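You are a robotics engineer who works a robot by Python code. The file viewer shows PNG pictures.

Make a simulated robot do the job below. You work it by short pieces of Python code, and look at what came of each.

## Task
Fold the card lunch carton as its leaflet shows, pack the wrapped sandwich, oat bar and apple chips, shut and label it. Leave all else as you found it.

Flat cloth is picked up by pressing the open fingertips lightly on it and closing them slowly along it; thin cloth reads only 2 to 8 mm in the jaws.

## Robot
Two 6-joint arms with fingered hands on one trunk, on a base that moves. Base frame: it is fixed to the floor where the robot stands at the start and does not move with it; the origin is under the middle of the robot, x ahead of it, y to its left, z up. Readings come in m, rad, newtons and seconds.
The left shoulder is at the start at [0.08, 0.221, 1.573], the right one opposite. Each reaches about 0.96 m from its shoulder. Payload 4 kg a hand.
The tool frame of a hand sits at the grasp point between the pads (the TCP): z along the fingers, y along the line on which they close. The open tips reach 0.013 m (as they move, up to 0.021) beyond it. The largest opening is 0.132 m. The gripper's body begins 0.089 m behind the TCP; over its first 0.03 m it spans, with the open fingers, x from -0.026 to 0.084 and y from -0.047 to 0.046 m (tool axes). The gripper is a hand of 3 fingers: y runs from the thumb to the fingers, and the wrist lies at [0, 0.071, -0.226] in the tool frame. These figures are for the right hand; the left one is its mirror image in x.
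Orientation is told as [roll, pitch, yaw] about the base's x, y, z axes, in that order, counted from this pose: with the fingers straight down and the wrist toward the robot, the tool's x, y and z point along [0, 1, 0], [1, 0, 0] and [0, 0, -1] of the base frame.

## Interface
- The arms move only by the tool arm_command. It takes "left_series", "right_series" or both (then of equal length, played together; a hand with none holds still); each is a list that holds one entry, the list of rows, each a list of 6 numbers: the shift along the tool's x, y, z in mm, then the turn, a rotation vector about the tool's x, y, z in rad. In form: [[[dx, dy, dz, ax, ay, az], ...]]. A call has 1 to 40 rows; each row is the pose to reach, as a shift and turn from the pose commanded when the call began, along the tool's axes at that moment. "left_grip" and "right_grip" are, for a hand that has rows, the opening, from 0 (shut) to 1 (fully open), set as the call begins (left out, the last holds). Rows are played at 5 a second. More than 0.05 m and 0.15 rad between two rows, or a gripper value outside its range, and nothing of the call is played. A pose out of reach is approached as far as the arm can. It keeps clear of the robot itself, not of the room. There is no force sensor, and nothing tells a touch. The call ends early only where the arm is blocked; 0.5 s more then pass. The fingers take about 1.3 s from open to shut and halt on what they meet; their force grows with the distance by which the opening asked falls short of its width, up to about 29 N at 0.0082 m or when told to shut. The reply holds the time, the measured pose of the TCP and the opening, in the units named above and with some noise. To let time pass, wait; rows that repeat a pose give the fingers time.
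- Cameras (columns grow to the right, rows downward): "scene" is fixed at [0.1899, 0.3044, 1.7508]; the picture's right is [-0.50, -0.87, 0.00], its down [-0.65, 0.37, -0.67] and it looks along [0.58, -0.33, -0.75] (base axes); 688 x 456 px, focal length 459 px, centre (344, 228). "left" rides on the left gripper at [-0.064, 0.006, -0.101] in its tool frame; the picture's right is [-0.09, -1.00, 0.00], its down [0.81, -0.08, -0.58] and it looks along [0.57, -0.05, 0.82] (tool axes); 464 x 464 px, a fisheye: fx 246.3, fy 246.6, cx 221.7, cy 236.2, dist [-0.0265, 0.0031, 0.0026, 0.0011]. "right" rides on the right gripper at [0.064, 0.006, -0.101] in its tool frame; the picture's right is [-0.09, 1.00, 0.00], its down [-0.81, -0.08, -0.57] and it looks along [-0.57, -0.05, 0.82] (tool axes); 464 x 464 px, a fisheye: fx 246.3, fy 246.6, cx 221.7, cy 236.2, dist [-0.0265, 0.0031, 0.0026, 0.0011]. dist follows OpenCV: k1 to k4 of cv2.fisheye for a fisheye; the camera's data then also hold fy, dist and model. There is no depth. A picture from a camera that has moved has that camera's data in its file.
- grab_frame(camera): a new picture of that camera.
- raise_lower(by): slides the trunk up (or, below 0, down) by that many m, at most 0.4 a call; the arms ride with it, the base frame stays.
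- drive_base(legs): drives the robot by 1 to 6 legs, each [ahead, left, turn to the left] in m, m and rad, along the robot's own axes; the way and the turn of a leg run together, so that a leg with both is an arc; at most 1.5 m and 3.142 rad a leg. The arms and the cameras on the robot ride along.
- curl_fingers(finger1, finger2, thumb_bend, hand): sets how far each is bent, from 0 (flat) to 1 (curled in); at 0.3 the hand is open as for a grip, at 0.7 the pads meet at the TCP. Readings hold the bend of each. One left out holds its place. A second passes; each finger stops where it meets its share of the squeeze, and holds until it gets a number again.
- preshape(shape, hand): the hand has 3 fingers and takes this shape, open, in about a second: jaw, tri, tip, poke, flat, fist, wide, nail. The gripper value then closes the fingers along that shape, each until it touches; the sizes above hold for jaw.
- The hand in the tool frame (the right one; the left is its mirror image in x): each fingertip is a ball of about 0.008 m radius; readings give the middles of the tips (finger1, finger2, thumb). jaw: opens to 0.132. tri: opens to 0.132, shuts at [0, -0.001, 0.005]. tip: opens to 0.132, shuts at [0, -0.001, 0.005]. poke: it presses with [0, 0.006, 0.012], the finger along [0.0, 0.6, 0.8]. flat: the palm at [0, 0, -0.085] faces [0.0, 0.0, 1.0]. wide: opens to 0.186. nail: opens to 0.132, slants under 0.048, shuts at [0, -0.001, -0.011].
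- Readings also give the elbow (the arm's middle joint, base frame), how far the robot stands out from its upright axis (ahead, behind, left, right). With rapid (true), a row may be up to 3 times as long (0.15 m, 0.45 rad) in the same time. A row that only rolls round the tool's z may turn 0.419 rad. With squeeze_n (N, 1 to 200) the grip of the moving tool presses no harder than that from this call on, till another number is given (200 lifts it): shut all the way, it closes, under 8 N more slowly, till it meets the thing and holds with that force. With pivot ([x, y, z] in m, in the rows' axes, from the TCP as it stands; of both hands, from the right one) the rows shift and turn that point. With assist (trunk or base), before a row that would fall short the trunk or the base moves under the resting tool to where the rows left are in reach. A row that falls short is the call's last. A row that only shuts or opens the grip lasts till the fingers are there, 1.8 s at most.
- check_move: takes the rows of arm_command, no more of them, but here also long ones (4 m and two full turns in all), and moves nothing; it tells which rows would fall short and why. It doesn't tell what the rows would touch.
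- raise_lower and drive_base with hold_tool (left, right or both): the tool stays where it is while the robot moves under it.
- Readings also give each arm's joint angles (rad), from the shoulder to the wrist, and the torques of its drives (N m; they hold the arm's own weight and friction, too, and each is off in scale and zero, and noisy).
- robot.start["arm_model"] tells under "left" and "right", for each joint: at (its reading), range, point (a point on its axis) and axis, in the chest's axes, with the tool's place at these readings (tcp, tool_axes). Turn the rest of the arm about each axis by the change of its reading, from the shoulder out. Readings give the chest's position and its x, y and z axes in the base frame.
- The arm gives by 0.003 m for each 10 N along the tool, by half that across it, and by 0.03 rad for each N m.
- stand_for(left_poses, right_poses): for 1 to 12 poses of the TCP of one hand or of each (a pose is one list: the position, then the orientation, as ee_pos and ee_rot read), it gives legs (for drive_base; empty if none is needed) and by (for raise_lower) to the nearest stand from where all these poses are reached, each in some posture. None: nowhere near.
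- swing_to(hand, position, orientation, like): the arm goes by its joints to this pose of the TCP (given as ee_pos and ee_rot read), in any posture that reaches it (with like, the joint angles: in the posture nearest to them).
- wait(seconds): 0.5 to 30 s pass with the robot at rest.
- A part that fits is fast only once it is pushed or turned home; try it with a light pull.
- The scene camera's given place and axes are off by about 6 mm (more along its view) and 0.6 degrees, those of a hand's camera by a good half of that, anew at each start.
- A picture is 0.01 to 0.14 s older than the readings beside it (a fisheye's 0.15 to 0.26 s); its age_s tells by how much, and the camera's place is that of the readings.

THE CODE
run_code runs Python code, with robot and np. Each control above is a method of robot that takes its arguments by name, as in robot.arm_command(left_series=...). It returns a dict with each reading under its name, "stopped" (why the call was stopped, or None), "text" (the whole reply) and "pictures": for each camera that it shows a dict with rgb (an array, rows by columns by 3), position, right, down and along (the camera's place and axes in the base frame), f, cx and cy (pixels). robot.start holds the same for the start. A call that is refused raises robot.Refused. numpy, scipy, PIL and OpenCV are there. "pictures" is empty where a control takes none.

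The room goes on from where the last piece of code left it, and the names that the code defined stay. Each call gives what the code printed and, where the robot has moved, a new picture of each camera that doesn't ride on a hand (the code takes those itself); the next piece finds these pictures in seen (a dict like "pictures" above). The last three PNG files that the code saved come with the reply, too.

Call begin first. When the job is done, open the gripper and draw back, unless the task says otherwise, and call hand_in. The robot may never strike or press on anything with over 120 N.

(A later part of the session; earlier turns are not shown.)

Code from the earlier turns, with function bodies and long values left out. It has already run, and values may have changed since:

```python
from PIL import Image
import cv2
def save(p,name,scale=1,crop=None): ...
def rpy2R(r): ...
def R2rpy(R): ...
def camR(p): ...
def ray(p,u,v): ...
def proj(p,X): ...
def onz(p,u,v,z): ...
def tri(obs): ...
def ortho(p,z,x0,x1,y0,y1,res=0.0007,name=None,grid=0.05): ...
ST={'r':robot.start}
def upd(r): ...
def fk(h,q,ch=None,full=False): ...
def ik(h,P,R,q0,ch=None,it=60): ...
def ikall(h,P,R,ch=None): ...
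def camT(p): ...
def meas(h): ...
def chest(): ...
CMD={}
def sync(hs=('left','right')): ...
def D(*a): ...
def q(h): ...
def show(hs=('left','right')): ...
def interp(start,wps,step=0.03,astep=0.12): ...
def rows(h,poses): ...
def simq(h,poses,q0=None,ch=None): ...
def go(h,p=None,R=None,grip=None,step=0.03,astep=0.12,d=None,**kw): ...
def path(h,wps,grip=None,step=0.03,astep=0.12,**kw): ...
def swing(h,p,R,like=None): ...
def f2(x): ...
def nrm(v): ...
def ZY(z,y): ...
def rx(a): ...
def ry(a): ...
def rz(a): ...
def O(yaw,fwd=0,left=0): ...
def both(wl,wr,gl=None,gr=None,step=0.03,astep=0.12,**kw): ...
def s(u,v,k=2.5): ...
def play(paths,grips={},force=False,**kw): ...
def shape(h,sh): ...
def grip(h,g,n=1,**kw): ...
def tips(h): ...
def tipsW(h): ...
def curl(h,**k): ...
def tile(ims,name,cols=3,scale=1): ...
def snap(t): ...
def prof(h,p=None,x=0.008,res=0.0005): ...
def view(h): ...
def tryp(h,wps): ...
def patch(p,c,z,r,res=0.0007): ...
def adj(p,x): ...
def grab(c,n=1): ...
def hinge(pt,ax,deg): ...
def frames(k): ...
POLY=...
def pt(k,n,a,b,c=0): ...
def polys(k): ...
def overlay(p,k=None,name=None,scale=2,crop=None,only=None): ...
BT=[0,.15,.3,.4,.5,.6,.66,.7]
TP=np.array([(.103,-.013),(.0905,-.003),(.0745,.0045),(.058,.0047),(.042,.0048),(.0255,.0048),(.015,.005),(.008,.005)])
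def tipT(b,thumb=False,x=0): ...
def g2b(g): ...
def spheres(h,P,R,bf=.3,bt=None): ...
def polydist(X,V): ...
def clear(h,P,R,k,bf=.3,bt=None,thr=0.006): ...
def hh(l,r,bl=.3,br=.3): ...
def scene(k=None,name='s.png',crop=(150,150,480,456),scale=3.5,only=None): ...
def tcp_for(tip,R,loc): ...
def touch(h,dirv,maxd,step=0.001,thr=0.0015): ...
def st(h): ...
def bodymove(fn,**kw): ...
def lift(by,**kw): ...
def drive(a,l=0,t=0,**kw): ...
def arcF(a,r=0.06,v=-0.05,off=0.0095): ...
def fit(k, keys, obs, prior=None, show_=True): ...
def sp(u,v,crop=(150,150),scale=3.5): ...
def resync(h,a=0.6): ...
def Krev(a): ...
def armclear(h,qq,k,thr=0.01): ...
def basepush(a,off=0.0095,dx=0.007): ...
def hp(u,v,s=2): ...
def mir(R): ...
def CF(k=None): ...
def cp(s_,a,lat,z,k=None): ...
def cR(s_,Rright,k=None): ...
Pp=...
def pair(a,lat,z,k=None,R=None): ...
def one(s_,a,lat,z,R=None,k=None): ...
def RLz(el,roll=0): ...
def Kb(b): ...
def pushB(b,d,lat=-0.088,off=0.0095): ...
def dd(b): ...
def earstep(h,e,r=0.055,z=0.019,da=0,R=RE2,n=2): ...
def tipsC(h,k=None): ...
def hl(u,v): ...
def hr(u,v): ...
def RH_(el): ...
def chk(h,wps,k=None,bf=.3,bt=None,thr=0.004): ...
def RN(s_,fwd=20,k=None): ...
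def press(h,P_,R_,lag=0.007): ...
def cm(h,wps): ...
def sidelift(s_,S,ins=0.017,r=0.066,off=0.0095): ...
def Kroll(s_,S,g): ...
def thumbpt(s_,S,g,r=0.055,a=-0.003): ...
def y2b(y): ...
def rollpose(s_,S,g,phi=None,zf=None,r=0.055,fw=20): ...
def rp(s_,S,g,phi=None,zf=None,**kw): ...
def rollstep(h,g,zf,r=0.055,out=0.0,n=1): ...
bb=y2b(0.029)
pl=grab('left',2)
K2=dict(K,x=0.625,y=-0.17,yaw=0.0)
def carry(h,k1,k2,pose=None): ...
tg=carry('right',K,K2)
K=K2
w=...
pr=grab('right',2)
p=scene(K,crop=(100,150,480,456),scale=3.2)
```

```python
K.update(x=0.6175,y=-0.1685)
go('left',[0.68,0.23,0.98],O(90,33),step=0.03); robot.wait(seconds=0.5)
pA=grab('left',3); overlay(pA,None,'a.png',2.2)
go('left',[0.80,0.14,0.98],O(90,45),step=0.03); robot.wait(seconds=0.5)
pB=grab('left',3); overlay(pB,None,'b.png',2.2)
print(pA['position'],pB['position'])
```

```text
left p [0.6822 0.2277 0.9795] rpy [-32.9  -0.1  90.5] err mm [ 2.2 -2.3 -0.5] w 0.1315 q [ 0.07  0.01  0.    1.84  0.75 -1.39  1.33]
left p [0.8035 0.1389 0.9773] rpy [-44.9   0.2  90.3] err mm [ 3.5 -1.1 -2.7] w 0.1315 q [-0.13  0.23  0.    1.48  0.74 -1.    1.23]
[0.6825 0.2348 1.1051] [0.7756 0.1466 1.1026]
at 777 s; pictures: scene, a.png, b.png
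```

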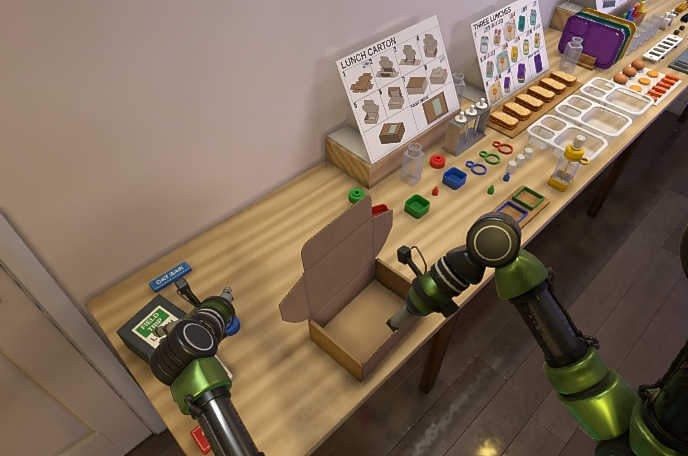

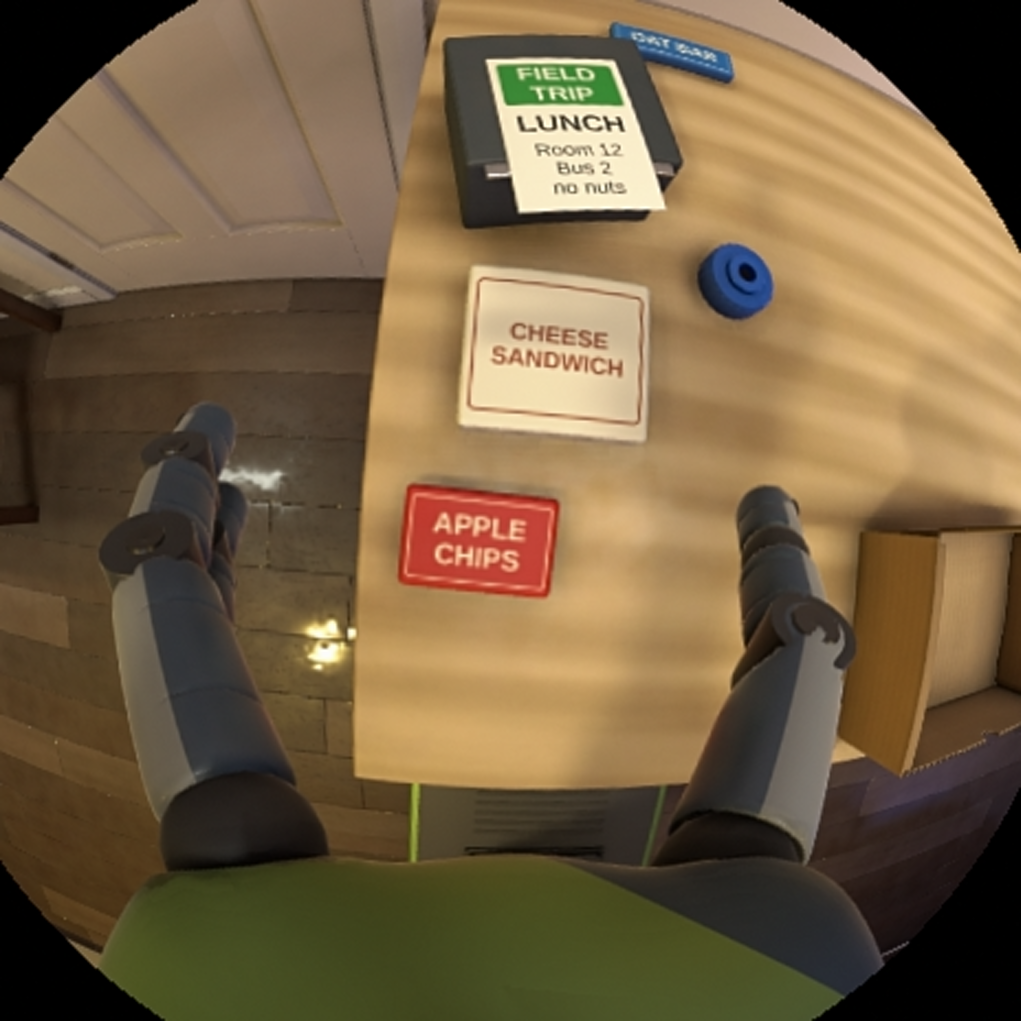

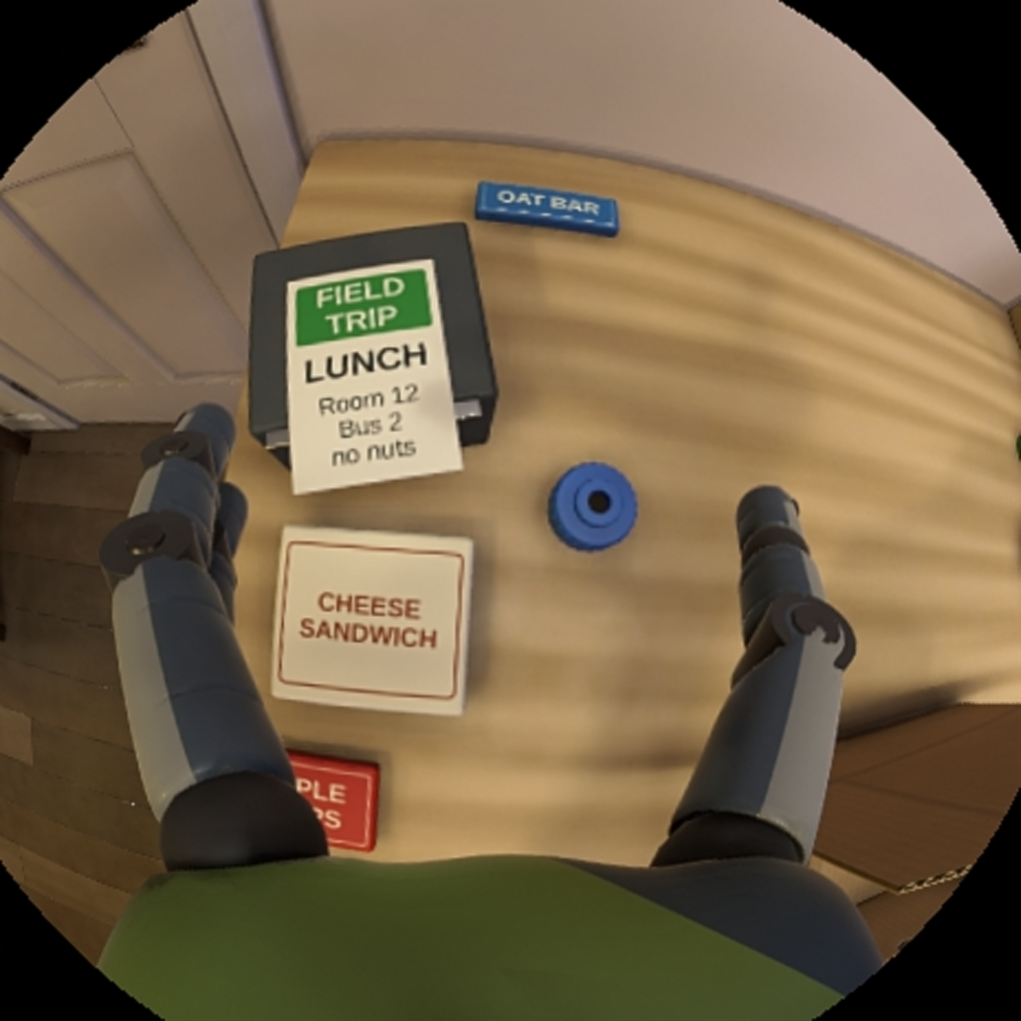

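```python
def T2(a,b,s=None):
    obs=[(pA,*hp(*a,2.2)),(pB,*hp(*b,2.2))]
    if s: obs.append((p,(s[0]+.5)/3.2-.5+100,(s[1]+.5)/3.2-.5+150))
    X,r=tri(obs); return X.round(4),r
print('sand'); 
for a,b,s in [((470,265),(283,526),(217,730)),((650,287),(474,538),(349,631)),((647,442),(463,715),(428,727)),((457,424),(271,697),(290,828))]: print(T2(a,b),T2(a,b,s))
print('label')
for a,b,s in [((486,59),(287,282),(100,573)),((615,60),(433,260),(190,497)),((665,209),(463,470),(304,579)),((518,212),(294,494),(216,666))]: print(T2(a,b),T2(a,b,s))
print('block')
for a,b,s in [((444,38),(254,255),(53,581)),((633,39),(468,223),(190,462)),((683,160),(497,395),(314,578))]: print(T2(a,b),T2(a,b,s))
print('chips')
for a,b in [((559,499),(380,763)),((550,598),(375,852))]: print(T2(a,b))
for a in [(408,483),(559,499),(550,598),(398,582)]: print(onz(pA,*hp(*a,2.2),0.816).round(4))
print('bar')
for a,b,s in [((612,22),(480,181),(157,427)),((732,55),(617,199),(275,357))]: print(T2(a,b),T2(a,b,s))
for b in [(480,181),(617,199),(619,225),(475,207)]: print(onz(pB,*hp(*b,2.2),0.816).round(4))
print('wall',[onz(pB,*hp(*b,2.2),0.80).round(4) for b in [(330,141),(600,157),(800,207)]])
print('cap',T2((745,270),(598,502)))
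```

```text
sand
(array([0.814 , 0.2415, 0.8242]), [0.0001, 0.0001]) (array([0.8134, 0.241 , 0.8256]), [0.0004, 0.0003, 0.0005])
(array([0.8155, 0.1382, 0.8248]), [0.0005, 0.0005]) (array([0.8152, 0.1384, 0.8258]), [0.0005, 0.0006, 0.0002])
(array([0.7235, 0.1375, 0.8248]), [0.0005, 0.0005]) (array([0.7229, 0.1369, 0.8209]), [0.0015, 0.0009, 0.0011])
(array([0.7222, 0.2401, 0.8254]), [0.0002, 0.0002]) (array([0.7222, 0.2395, 0.8275]), [0.0006, 0.0002, 0.0005])
label
(array([0.93  , 0.2451, 0.8792]), [0.0004, 0.0004]) (array([0.9303, 0.2446, 0.8807]), [0.0017, 0.0009, 0.0025])
(array([0.9458, 0.1715, 0.8797]), [0.0, 0.0]) (array([0.9454, 0.1713, 0.8808]), [0.0006, 0.0004, 0.001])
(array([0.8373, 0.1471, 0.8777]), [0.0002, 0.0002]) (array([0.837 , 0.1469, 0.8784]), [0.0006, 0.0001, 0.0007])
(array([0.8213, 0.2205, 0.8765]), [0.0001, 0.0001]) (array([0.8209, 0.2204, 0.8777]), [0.0003, 0.0002, 0.0003])
block
(array([0.9514, 0.2711, 0.8766]), [0.0002, 0.0002]) (array([0.9501, 0.2702, 0.8785]), [0.001, 0.0, 0.0009])
(array([0.9792, 0.1569, 0.874 ]), [0.0007, 0.0007]) (array([0.9771, 0.1568, 0.876 ]), [0.0012, 0.0005, 0.0007])
(array([0.8736, 0.135 , 0.8784]), [0.0005, 0.0005]) (array([0.8663, 0.1357, 0.8685]), [0.0124, 0.0103, 0.0224])
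chips
(array([0.6884, 0.181 , 0.8079]), [0.0004, 0.0004])
(array([0.6334, 0.1818, 0.8124]), [0.0003, 0.0003])
[0.69   0.2637 0.816 ]
[0.6881 0.1821 0.816 ]
[0.6339 0.1821 0.816 ]
[0.6365 0.2652 0.816 ]
bar
(array([1.0745, 0.1541, 0.8157]), [0.0004, 0.0004]) (array([1.071 , 0.1539, 0.8188]), [0.001, 0.0006, 0.0011])
(array([1.0668, 0.0541, 0.8221]), [0.0016, 0.0016]) (array([1.0683, 0.0525, 0.8207]), [0.0009, 0.0024, 0.0018])
[1.0746 0.1543 0.816 ]
[1.0749 0.0528 0.816 ]
[1.0471 0.053  0.816 ]
[1.0463 0.1556 0.816 ]
wall [array([1.1402, 0.2845, 0.8   ]), array([1.1425, 0.0588, 0.8   ]), array([ 1.1493, -0.14  ,  0.8   ])]
cap (array([0.8398, 0.0746, 0.8289]), [0.0004, 0.0004])
at 777 s; pictures: none, as the robot has not moved
```

```python
for k_,v_ in ST['r'].items():
    if k_ not in ('pictures','text'): print(k_,v_)
SAND=np.array([0.7688,0.1893]); CHIP=np.array([0.662,0.2235]); BAR=np.array([1.060,0.104])
print(POLY)
print(BT,TP)
```

```text
stopped None
t 776.5
left_ee_pos [0.7494, 0.3214, 0.9773]
left_ee_rot [-0.783, 0.003, 1.81]
left_grip_width 0.1315
left_shape jaw
left_bend [0.3, 0.3, 0.3]
left_fingertips [[-0.0118, 0.0743, 0.0048], [0.0122, 0.0745, 0.0047], [0.0004, -0.0747, 0.004]]
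left_joint angles [-0.134, 0.232, 0.0, 1.478, 0.738, -0.998, 1.23]
left_joint torques [1.11, 12.78, 0.08, 8.0, 0.57, 0.81, -0.1]
left_elbow [0.2345, 0.3165, 1.1294]
right_ee_pos [0.5151, -0.0106, 1.0485]
right_ee_rot [0.353, 0.002, -1.337]
right_grip_width 0.0425
right_shape jaw
right_bend [0.57, 0.57, 0.57]
right_fingertips [[0.012, 0.0295, 0.0046], [-0.012, 0.029, 0.0048], [-0.0002, -0.0299, 0.0044]]
right_joint angles [0.115, -0.291, 0.0, 2.414, 0.754, -1.784, 1.628]
right_joint torques [-1.76, 2.23, -4.11, 7.58, 0.32, 0.38, -0.29]
right_elbow [0.144, -0.1332, 1.1142]
left joints allow a turn about the tool's z of [4.712, -1.047]
trunk travel left (down, up) [-0.737, 0.103]
robot x, y, heading [0.0859, 0.0725, 0.24]
stands out [0.729, 0.29, 0.301, 0.305]
chest position [0.0885, 0.0712, 1.4837]
chest axes [[0.9715, 0.237, -0.0019], [-0.237, 0.9715, 0.0002], [0.0019, 0.0002, 1.0]]
{'base': [(-0.0765, -0.1178), (-0.0765, 0.1178), (0.0765, 0.1178), (0.0765, -0.1178)], 'F': [(-0.0765, -0.1145), (-0.0765, 0.1145), (-0.1535, 0.1145), (-0.1535, -0.1145)], 'B': [(0.0765, -0.1145), (0.0765, 0.1145), (0.156, 0.1145), (0.156, -0.1145)], 'L': [(0.156, -0.1065), (0.156, 0.1065), (0.3055, 0.1065), (0.3055, -0.1065)], 'T': [(0.3055, -0.102), (0.3055, 0.102), (0.3615, 0.102), (0.3735, 0.097), (0.3785, 0.085), (0.3785, -0.085), (0.3735, -0.097), (0.3615, -0.102)], 'eFL': [(-0.0795, 0.1145), (-0.0795, 0.186), (-0.1375, 0.186), (-0.1505, 0.161), (-0.1535, 0.1145)], 'eBL': [(0.0795, 0.1145), (0.0795, 0.186), (0.1375, 0.186), (0.1505, 0.161), (0.1535, 0.1145)], 'SL': [(-0.078, 0.1178), (0.078, 0.1178), (0.078, 0.1953), (-0.078, 0.1953)], 'aL': [(-0.075, 0.1953), (0.075, 0.1953), (0.075, 0.2033), (-0.075, 0.2033)], 'bL': [(-0.075, 0.2033), (0.075, 0.2033), (0.0715, 0.2808), (-0.0715, 0.2808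)], 'dL': [(0.1575, 0.1065), (0.16349999999999998, 0.126), (0.1815, 0.148), (0.2025, 0.165), (0.22449999999999998, 0.177), (0.2745, 0.177), (0.3005, 0.1065)], 'eFR': [(-0.0795, -0.1145), (-0.0795, -0.186), (-0.1375, -0.186), (-0.1505, -0.161), (-0.1535, -0.1145)], 'eBR': [(0.0795, -0.1145), (0.0795, -0.186), (0.1375, -0.186), (0.1505, -0.161), (0.1535, -0.1145)], 'SR': [(-0.078, -0.1178), (0.078, -0.1178), (0.078, -0.1953), (-0.078, -0.1953)], 'aR': [(-0.075, -0.1953), (0.075, -0.1953), (0.075, -0.2033), (-0.075, -0.2033)], 'bR': [(-0.075, -0.2033), (0.075, -0.2033), (0.0715, -0.2808), (-0.0715, -0.2808)], 'dR': [(0.1575, -0.1065), (0.16349999999999998, -0.126), (0.1815, -0.148), (0.2025, -0.165), (0.22449999999999998, -0.177), (0.2745, -0.177), (0.3005, -0.1065)]}
[0, 0.15, 0.3, 0.4, 0.5, 0.6, 0.66, 0.7] [[ 0.103  -0.013 ]
 [ 0.0905 -0.003 ]
 [ 0.0745  0.0045]
 [ 0.058   0.0047]
 [ 0.042   0.0048]
 [ 0.0255  0.0048]
 [ 0.015   0.005 ]
 [ 0.008   0.005 ]]
at 777 s; pictures: none, as the robot has not moved
```

```python
go('right',[0.47,-0.42,1.06],step=0.04)
Rs=O(90+0.6,20)
Ps=tcp_for([*SAND,0.8155],Rs,np.array([0,0,0.005]))
# placement
Rp=cR(1,O(-90,20)); Pp=tcp_for(cp(1,0.012,-0.018,0.0185),Rp,np.array([0,0,0.005]))
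print(clear('left',Pp,Rp,K,.3,.3,0.012)); print(ik('left',Pp,Rp,q('left')))
w=[(Ps+np.array([-0.03,0,0.13]),Rs),(Ps+np.array([-0.012,0,0.04]),Rs)]
chk('left',w,K); path('left',w,grip=1.0,step=0.025); resync('left',0.6)
go('left',Ps+np.array([-0.012,0,0.04]),Rs)
pl=grab('left',2); overlay(pl,None,'l.png',2)
ortho(pl,0.825,0.66,0.88,0.08,0.30,0.0003,'o.png')
```

```text
IK fail right 0.1558 [ 1.02  0.12  0.    2.06  1.01 -2.01  1.14]
Traceback (most recent call last):
  File "code119", line 1, in <module>
    go('right',[0.47,-0.42,1.06],step=0.04)
    ~~^^^^^^^^^^^^^^^^^^^^^^^^^^^^^^^^^^^^^
  File "code7", line 57, in go
    return play({h:interp(CMD[h],[(p,R)],step,astep)},{h:grip},**kw)
  File "code15", line 6, in play
    print('IK fail',h,round(e,4),Q[-1].round(2)); raise RuntimeError('ik')
                                                  ^^^^^^^^^^^^^^^^^^^^^^^^
RuntimeError: ik
at 777 s; pictures: none, as the robot has not moved
```

```python
for R_ in (O(-90,45),O(-90,55,-15),O(-60,50)):
    chk('right',[([0.52,-0.42,1.08],R_)],K,bb,bb)
```

```text
right ik 0.0401 [ 1.06  0.03  0.    2.04  1.17 -2.01  0.85] min q2 -0.28 {}
right ik 0.0 [ 1.07 -0.1   0.    2.13  1.04 -1.97  0.48] min q2 -0.3 {}
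right ik 0.0917 [ 1.04  0.03  0.    2.08  0.9  -2.01  0.29] min q2 -0.28 {}
at 777 s; pictures: none, as the robot has not moved
```

```python
chk('right',[([0.52,-0.42,1.10],O(-90,60,-25))],K,bb,bb)
go('right',[0.52,-0.42,1.10],O(-90,60,-25),step=0.035)
Rs=O(90+0.6,20)
Ps=tcp_for([*SAND,0.8155],Rs,np.array([0,0,0.005]))
Rp=cR(1,O(-90,20)); Pp=tcp_for(cp(1,0.012,-0.018,0.0185),Rp,np.array([0,0,0.005]))
print(clear('left',Pp,Rp,K,.3,.3,0.012)); print(ik('left',Pp,Rp,q('left')))
w=[(Ps+np.array([-0.03,0,0.13]),Rs),(Ps+np.array([-0.012,0,0.04]),Rs)]
chk('left',w,K); path('left',w,grip=1.0,step=0.025); resync('left',0.6)
go('left',Ps+np.array([-0.012,0,0.04]),Rs)
pl=grab('left',2); overlay(pl,None,'l.png',2)
ortho(pl,0.825,0.66,0.88,0.08,0.30,0.0003,'o.png')
```

```text
right ik 0.0 [ 1.07 -0.15  0.    2.2   0.98 -1.91  0.31] min q2 -0.32 {}
right p [ 0.5181 -0.4206  1.0995] rpy [ 60.2 -25.4 -90.6] err mm [-1.9 -0.6 -0.5] w 0.0425 q [ 1.09 -0.17  0.    2.22  0.98 -1.91  0.3 ]
{'base': ('f2tip', 7), 'bR': ('thtip', 9), 'table': ('f2tip', 7)}
(array([-0.816 ,  0.5475,  0.    ,  0.6875,  0.4236, -0.5311,  2.035 ]), np.float64(8.601080582377289e-05))
left ik 0.0 [-0.02  0.35  0.    1.11  0.75 -1.21  1.29] min q2 0.24 {}
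left p [0.7566 0.1881 0.8583] rpy [-19.9   0.3  90.8] err mm [ 1.5 -1.2 -1.9] w 0.1315 q [-0.02  0.35  0.    1.12  0.75 -1.21  1.29]
left p [0.7572 0.1898 0.8585] rpy [-20.    0.2  90.8] err mm [ 2.2  0.5 -1.7] w 0.1315 q [-0.02  0.35  0.    1.12  0.75 -1.21  1.29]
at 783 s; pictures: scene, l.png, o.png
```

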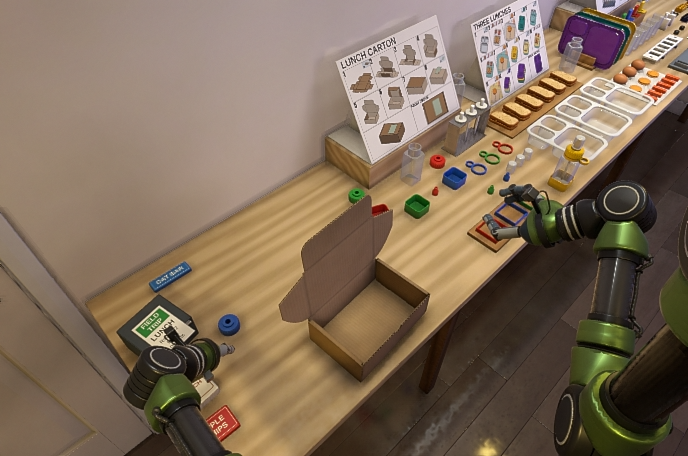

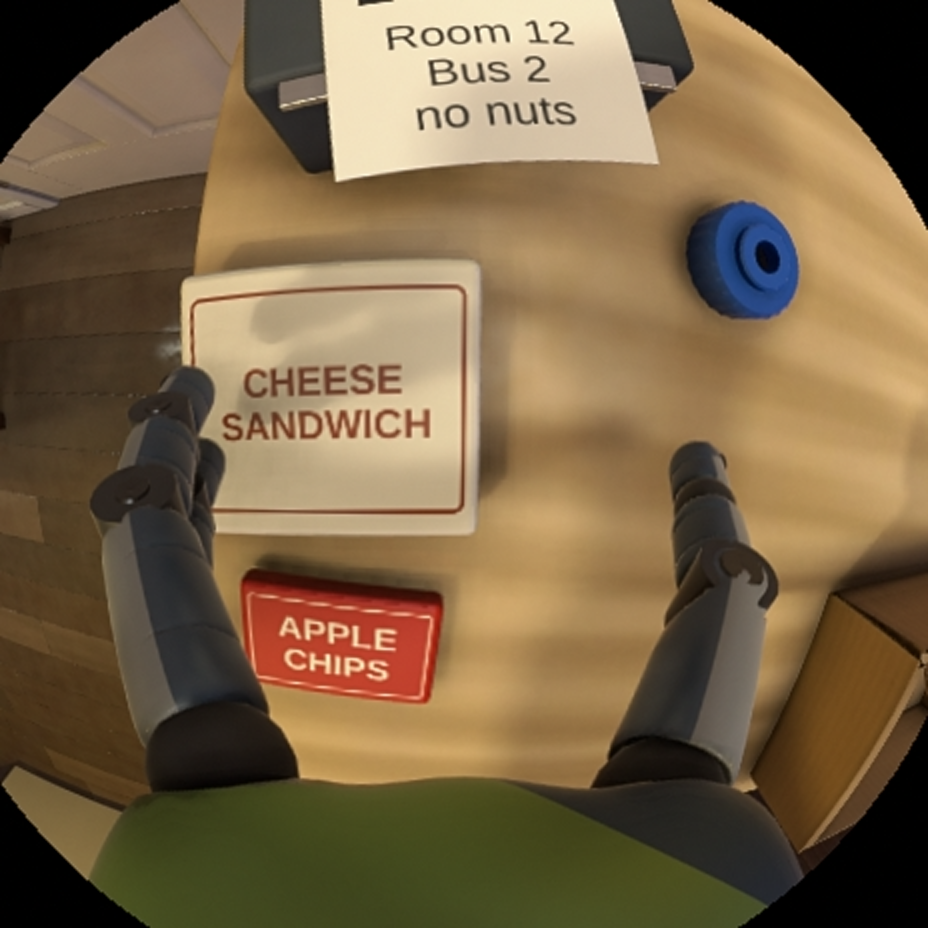

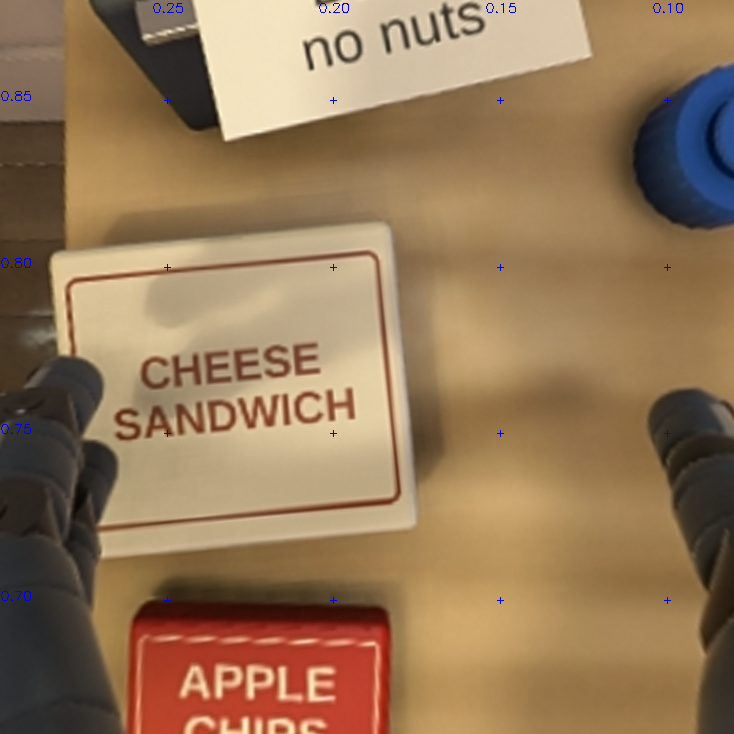

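```python
SAND=np.array([0.763,0.230]); Rs=O(90+5.2,20)
Ps=tcp_for([*SAND,0.8155],Rs,np.array([0,0,0.005]))
go('left',d=[0,0,0.015],quiet=True)
go('left',Ps+np.array([-0.012,0,0.05]),Rs,step=0.015)
robot.wait(seconds=0.5)
pl=grab('left',2); overlay(pl,None,'l.png',2)
ortho(pl,0.825,0.66,0.88,0.11,0.33,0.0003,'o.png'); print(tipsW('left'))
```

```text
left p [0.7523 0.2307 0.8701] rpy [-19.8   1.6  95.1] err mm [ 3.   0.7 -0.1] w 0.1315 q [ 0.06  0.31  0.    1.2   0.77 -1.24  1.31]
[[0.7584 0.3057 0.8675]
 [0.7359 0.3037 0.8595]
 [0.7598 0.1563 0.8683]]
at 785 s; pictures: scene, l.png, o.png
```

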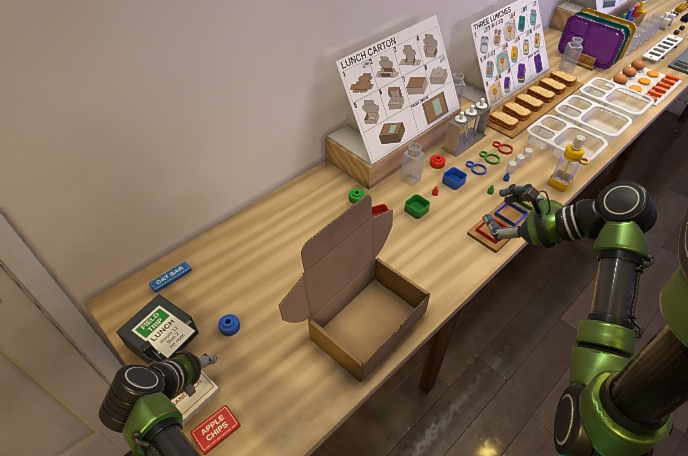

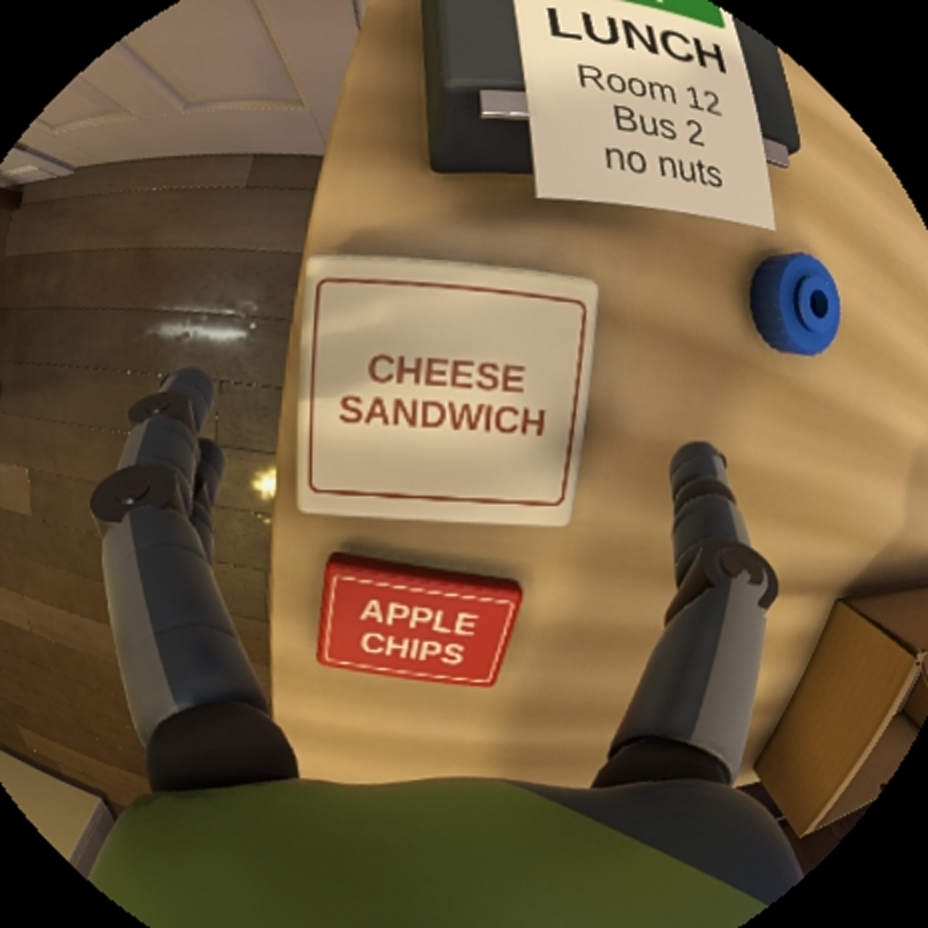

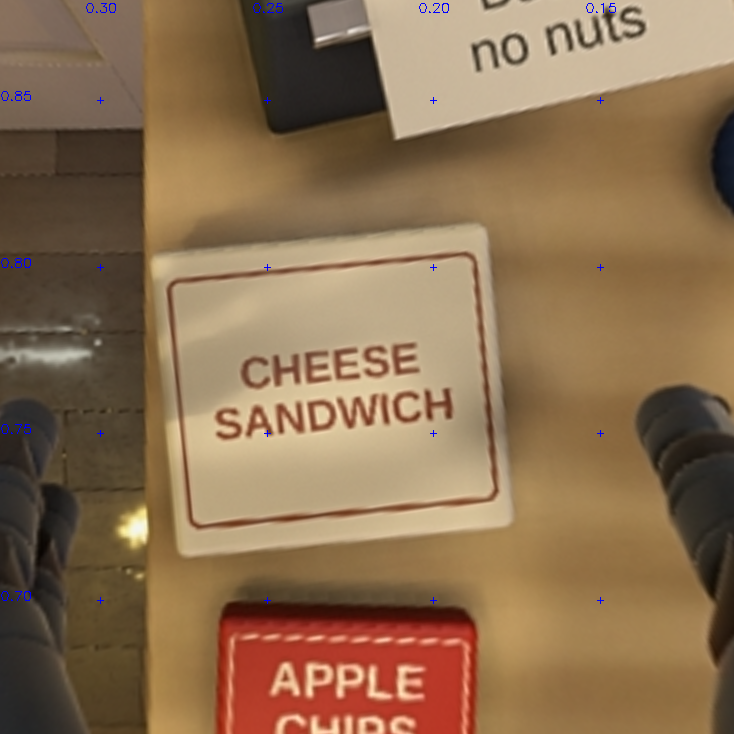

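```python
Rs=rz(5.2)@O(90,20); Ps=tcp_for([*SAND,0.8155],Rs,np.array([0,0,0.005]))
resync('left',0.7)
go('left',Ps+np.array([-0.004,0,0.015]),Rs,step=0.012,quiet=True); go('left',Ps,Rs,step=0.005); print(tipsW('left'))
grip('left',0.0,5,squeeze_n=10); print(ST['r']['left_grip_width'],tipsW('left'))
go('left',d=[-0.005,0,0.03],step=0.008); print(ST['r']['left_grip_width'])
pl=grab('left',2); overlay(pl,None,'l.png',2)
```

```text
left p [0.7611 0.2284 0.8184] rpy [-19.8   0.3  95. ] err mm [-0.2 -1.4 -1.8] w 0.1315 q [ 0.04  0.39  0.    0.94  0.79 -1.1   1.19]
[[0.7673 0.3036 0.8174]
 [0.7448 0.3017 0.8094]
 [0.7686 0.1541 0.8149]]
0.1005 [[0.7686 0.2878 0.8159]
 [0.746  0.2857 0.8086]
 [0.7674 0.1702 0.8149]]
left p [0.7565 0.2289 0.8486] rpy [-19.8   0.3  95. ] err mm [ 0.2 -0.9 -1.6] w 0.1005 q [ 0.04  0.34  0.    1.11  0.76 -1.19  1.28]
0.1005
at 791 s; pictures: scene, l.png
```

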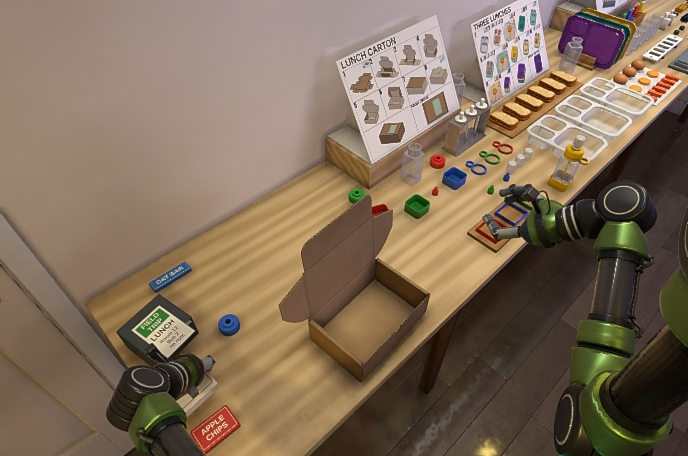

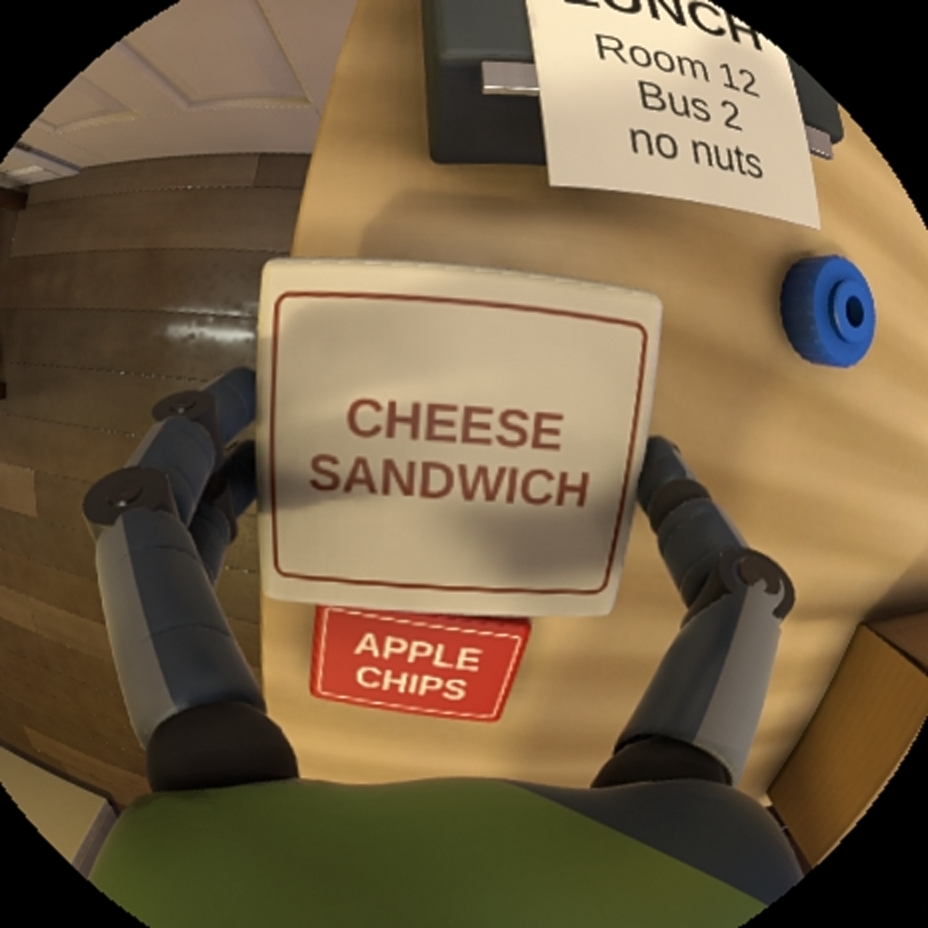

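```python
Rp=cR(1,O(-90,20)); 
def tipgoal(P_,R_): return tcp_for(P_,R_,np.array([0,0,0.005])),R_
w=[(np.array([0.72,0.225,0.875]),Rs),(np.array([0.64,0.17,0.935]),Rs),tipgoal(cp(1,0.0,0.22,0.13),Rp),tipgoal(cp(1,0.006,-0.015,0.125),Rp)]
chk('left',w,K,.39,.39,0.012)
path('left',w,step=0.02); resync('left',0.7); print(ST['r']['left_grip_width'])
pl=grab('left',2); overlay(pl,K,'l.png',2)
p=scene(K)
```

```text
left ik 0.0 [-0.82  0.42  0.    1.21  0.26 -0.91  2.25] min q2 -0.02 {}
left p [ 0.6214 -0.1826  0.931 ] rpy [-20.2   0.2  94.2] err mm [-1.4  0.6 -0.2] w 0.1005 q [-0.83  0.4   0.    1.25  0.26 -0.92  2.26]
0.1005
at 798 s; pictures: scene, l.png, s.png
```

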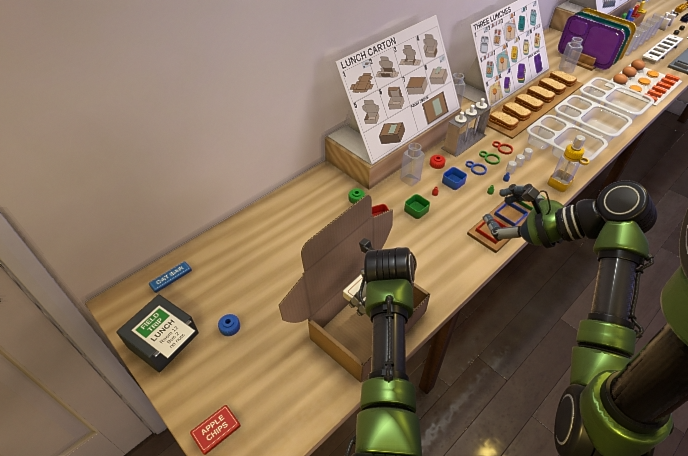

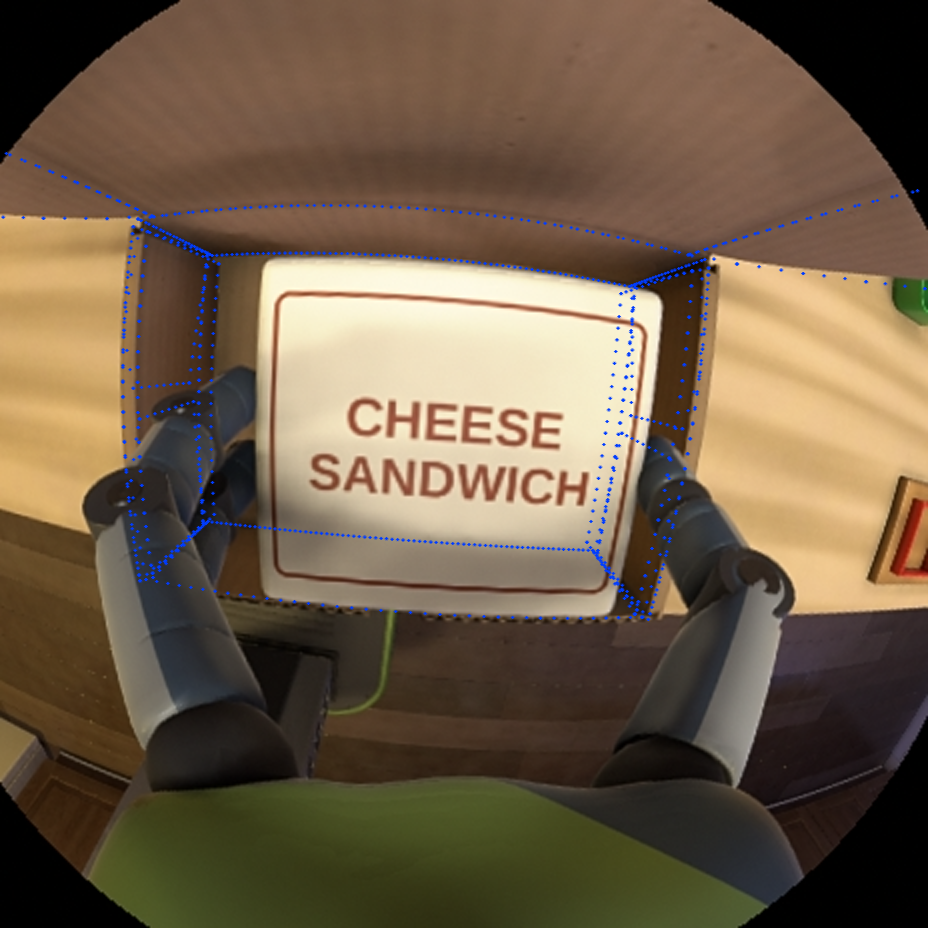

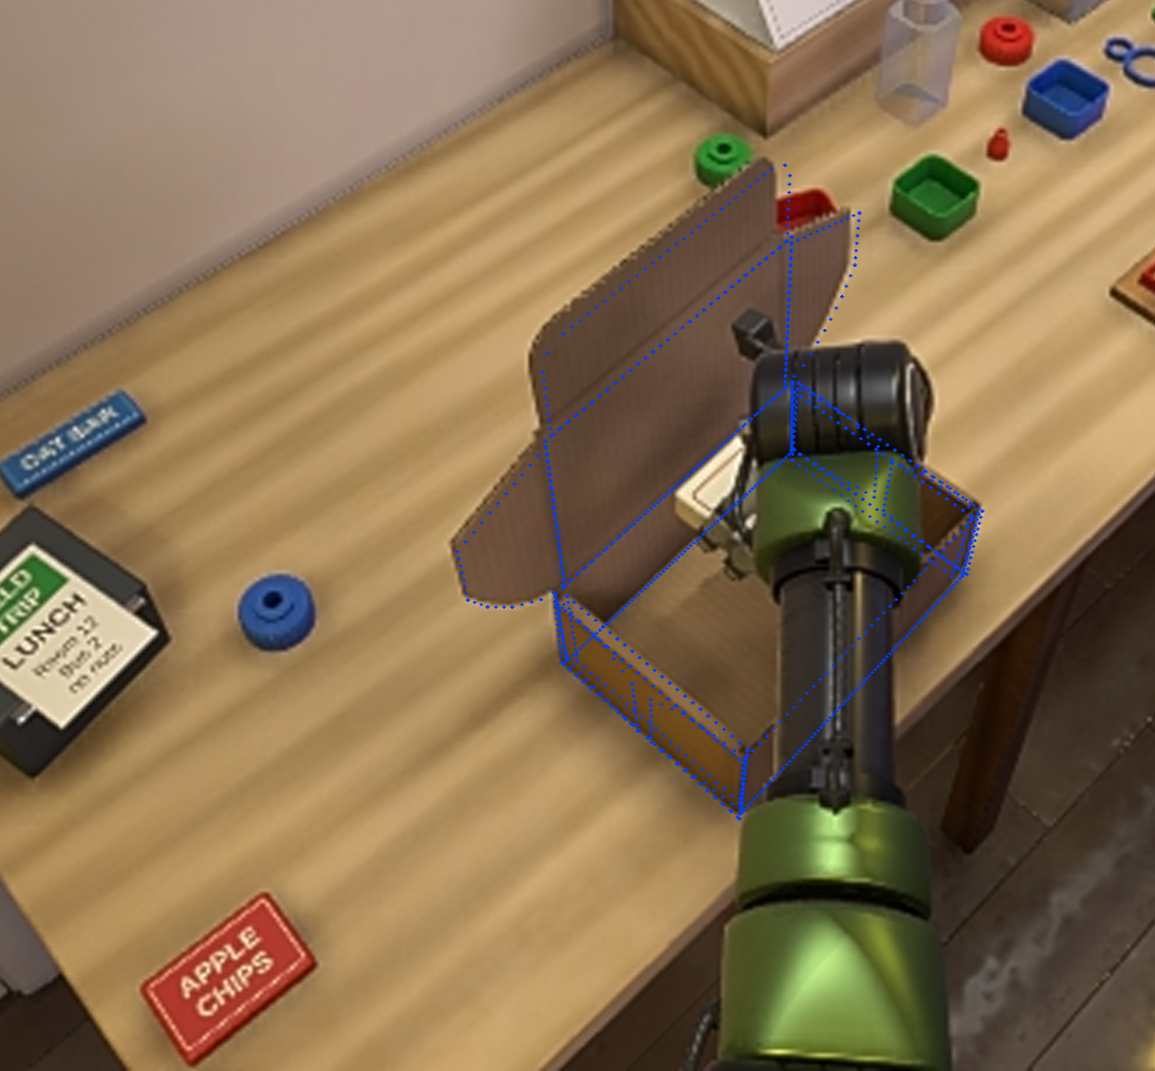

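```python
w=[tipgoal(cp(1,0.016,-0.018,0.05),Rp),tipgoal(cp(1,0.018,-0.018,0.024),Rp)]
chk('left',w,K,.39,.39,0.008)
path('left',w,step=0.012,quiet=True); resync('left',0.7)
go('left',*tipgoal(cp(1,0.018,-0.018,0.0155),Rp),step=0.003); print(tipsC('left'))
grip('left',0.9,4,squeeze_n=200); print(tipsC('left'))
w=[tipgoal(cp(1,0.012,-0.016,0.05),Rp),tipgoal(cp(1,-0.005,-0.012,0.13),Rp)]
path('left',w,step=0.015)
pl=grab('left',2); overlay(pl,K,'l.png',2)
```

```text
left ik 0.0 [-0.8   0.55  0.    0.71  0.43 -0.55  2.03] min q2 0.42 {}
left p [ 0.6354 -0.1856  0.8228] rpy [-19.9   0.   93.7] err mm [ 0.4 -0.3  1.1] w 0.1004 q [-0.81  0.56  0.    0.66  0.44 -0.52  2.  ]
[[0.0294, 0.0398, 0.0194], [0.0067, 0.0398, 0.0121], [0.0175, -0.0772, 0.018]]
[[0.0321, 0.0477, 0.0195], [0.0096, 0.0497, 0.0107], [0.0195, -0.0867, 0.0168]]
left p [ 0.6131 -0.182   0.9349] rpy [-19.9   0.1  93.9] err mm [ 1.5 -1.1 -1.3] w 0.1175 q [-0.84  0.39  0.    1.29  0.25 -0.94  2.27]
at 806 s; pictures: scene, l.png
```

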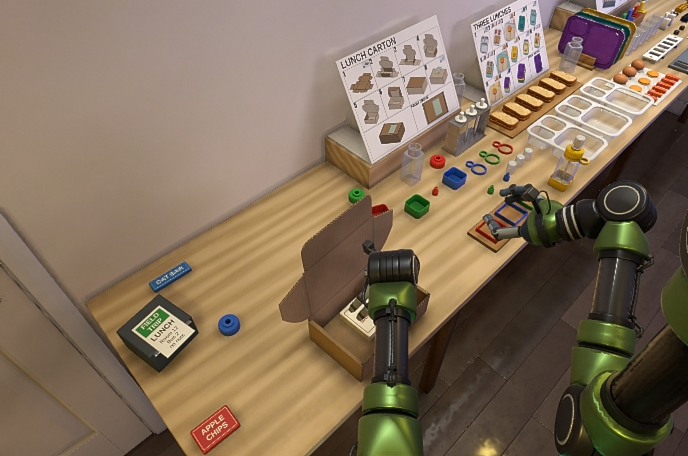

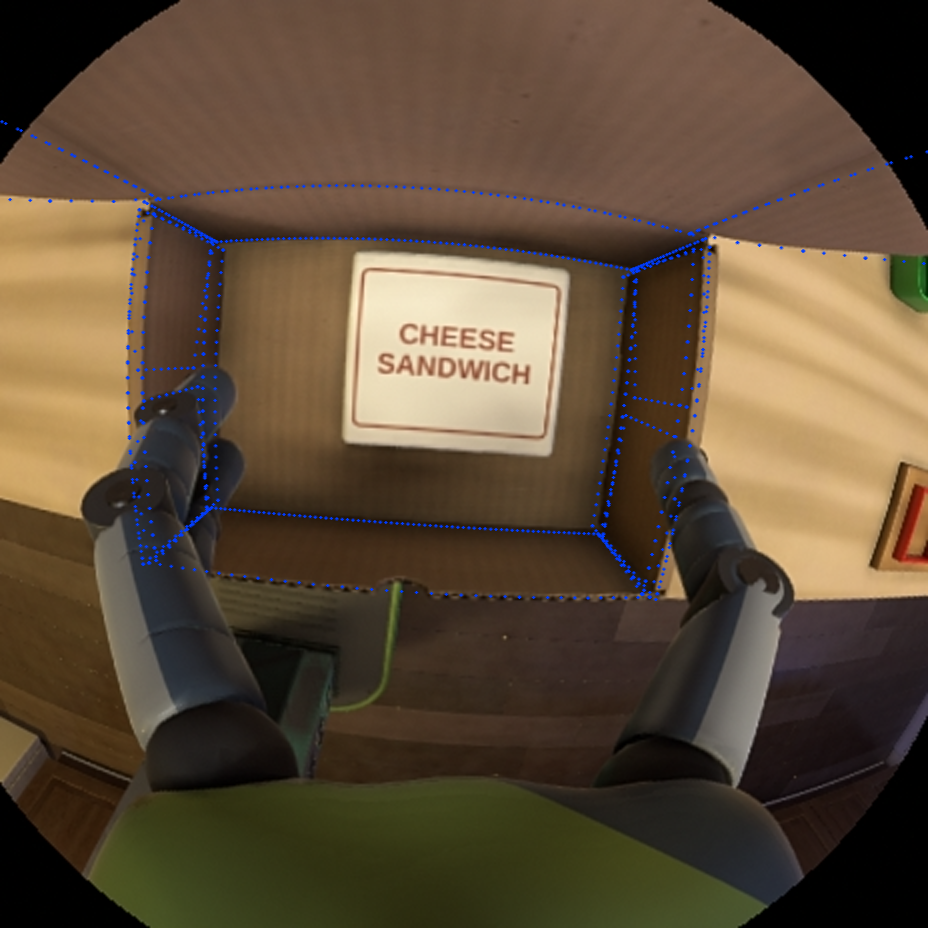

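```python
w=[tipgoal(cp(1,-0.02,0.1,0.16),Rp),(np.array([0.62,0.17,1.02]),O(90,35))]
chk('left',w,K,.33,.33,0.012); path('left',w,step=0.03)
c0=chest()
for t_ in (15,20,25):
  Rb=O(90,t_); Pb=tcp_for([*BAR,0.8125],Rb,np.array([0,0,0.005]))
  for cu,cv_,cz in ((0.19,-0.02,1.2),(0.19,-0.02,1.1),(0.23,-0.02,1.25),(0.27,-0.02,1.3)):
    ch=(np.array([cu,cv_,cz]),np.eye(3)); qq,e=ik('left',Pb,Rb,[0,0.9,0,0.6,1.0,-1.2,1.0],ch); print(t_,cu,cz,qq.round(2),round(e,4))
print(robot.stand_for.__doc__)
```

```text
left ik 0.0 [-0.09 -0.14  0.    2.1   0.67 -1.36  1.49] min q2 -0.14 {}
left p [0.6212 0.1696 1.0194] rpy [-35.   -0.1  89.8] err mm [ 1.2 -0.4 -0.6] w 0.1175 q [-0.1  -0.14  0.    2.11  0.66 -1.36  1.5 ]
15 0.19 1.2 [-0.04  1.33  0.    0.03  0.73 -1.18  1.3 ] 0.0373
15 0.19 1.1 [-0.04  1.27  0.    0.43  0.68 -1.45  1.52] 0.0201
15 0.23 1.25 [-0.04  1.13  0.    0.3   0.73 -1.23  1.33] 0.0094
15 0.27 1.3 [-0.04  0.9   0.    0.6   0.72 -1.29  1.38] 0.0002
20 0.19 1.2 [-0.04  1.31  0.    0.05  0.76 -1.12  1.23] 0.0207
20 0.19 1.1 [-0.04  1.32  0.    0.31  0.71 -1.33  1.41] 0.0001
20 0.23 1.25 [-0.04  1.    0.    0.53  0.73 -1.25  1.34] 0.0002
20 0.27 1.3 [-0.04  0.79  0.    0.78  0.72 -1.28  1.38] 0.0
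25 0.19 1.2 [-0.04  1.18  0.    0.29  0.77 -1.14  1.24] 0.0002
25 0.19 1.1 [-0.04  1.14  0.    0.67  0.69 -1.39  1.47] 0.0
25 0.23 1.25 [-0.04  0.88  0.    0.73  0.73 -1.25  1.34] 0.0
25 0.27 1.3 [-0.04  0.71  0.    0.9   0.72 -1.25  1.35] 0.0
None
at 810 s; pictures: scene
```

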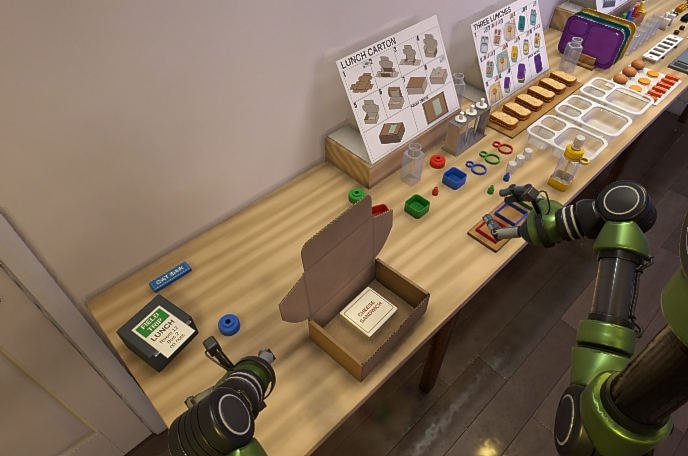

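```python
w=[(np.array([0.58,0.48,1.0]),O(90,40,0)),(np.array([0.56,0.52,0.86]),O(90,40,-25))]
chk('left',w,K,.33,.33,0.012); path('left',w,step=0.035); robot.wait(seconds=0.5)
pl=grab('left',2); im=overlay(pl,None,None,2)
for X in [(0.51,0.295,0),(0.51,0,0),(0.51,-0.3,0),(0.6,0.295,0),(0.6,0,0),(0.6,-0.3,0),(0.40,0.35,0),(0.40,-0.25,0)]:
    u_=proj(pl,np.array(X))*2; cv2.circle(im,(int(u_[0]),int(u_[1])),4,(255,0,0),-1)
im=(255*(im/255.)**0.6).astype(np.uint8); Image.fromarray(im).save('l.png')
```

```text
left ik 0.0 [ 1.01  0.3   0.    0.93  1.14 -1.91  0.44] min q2 -0.18 {'table': ('f2tip', 11)}
left p [0.5621 0.5201 0.8606] rpy [-40.   25.1  90.2] err mm [2.1 0.1 0.6] w 0.1175 q [ 1.02  0.29  0.    0.95  1.14 -1.92  0.45]
at 814 s; pictures: scene, l.png
```

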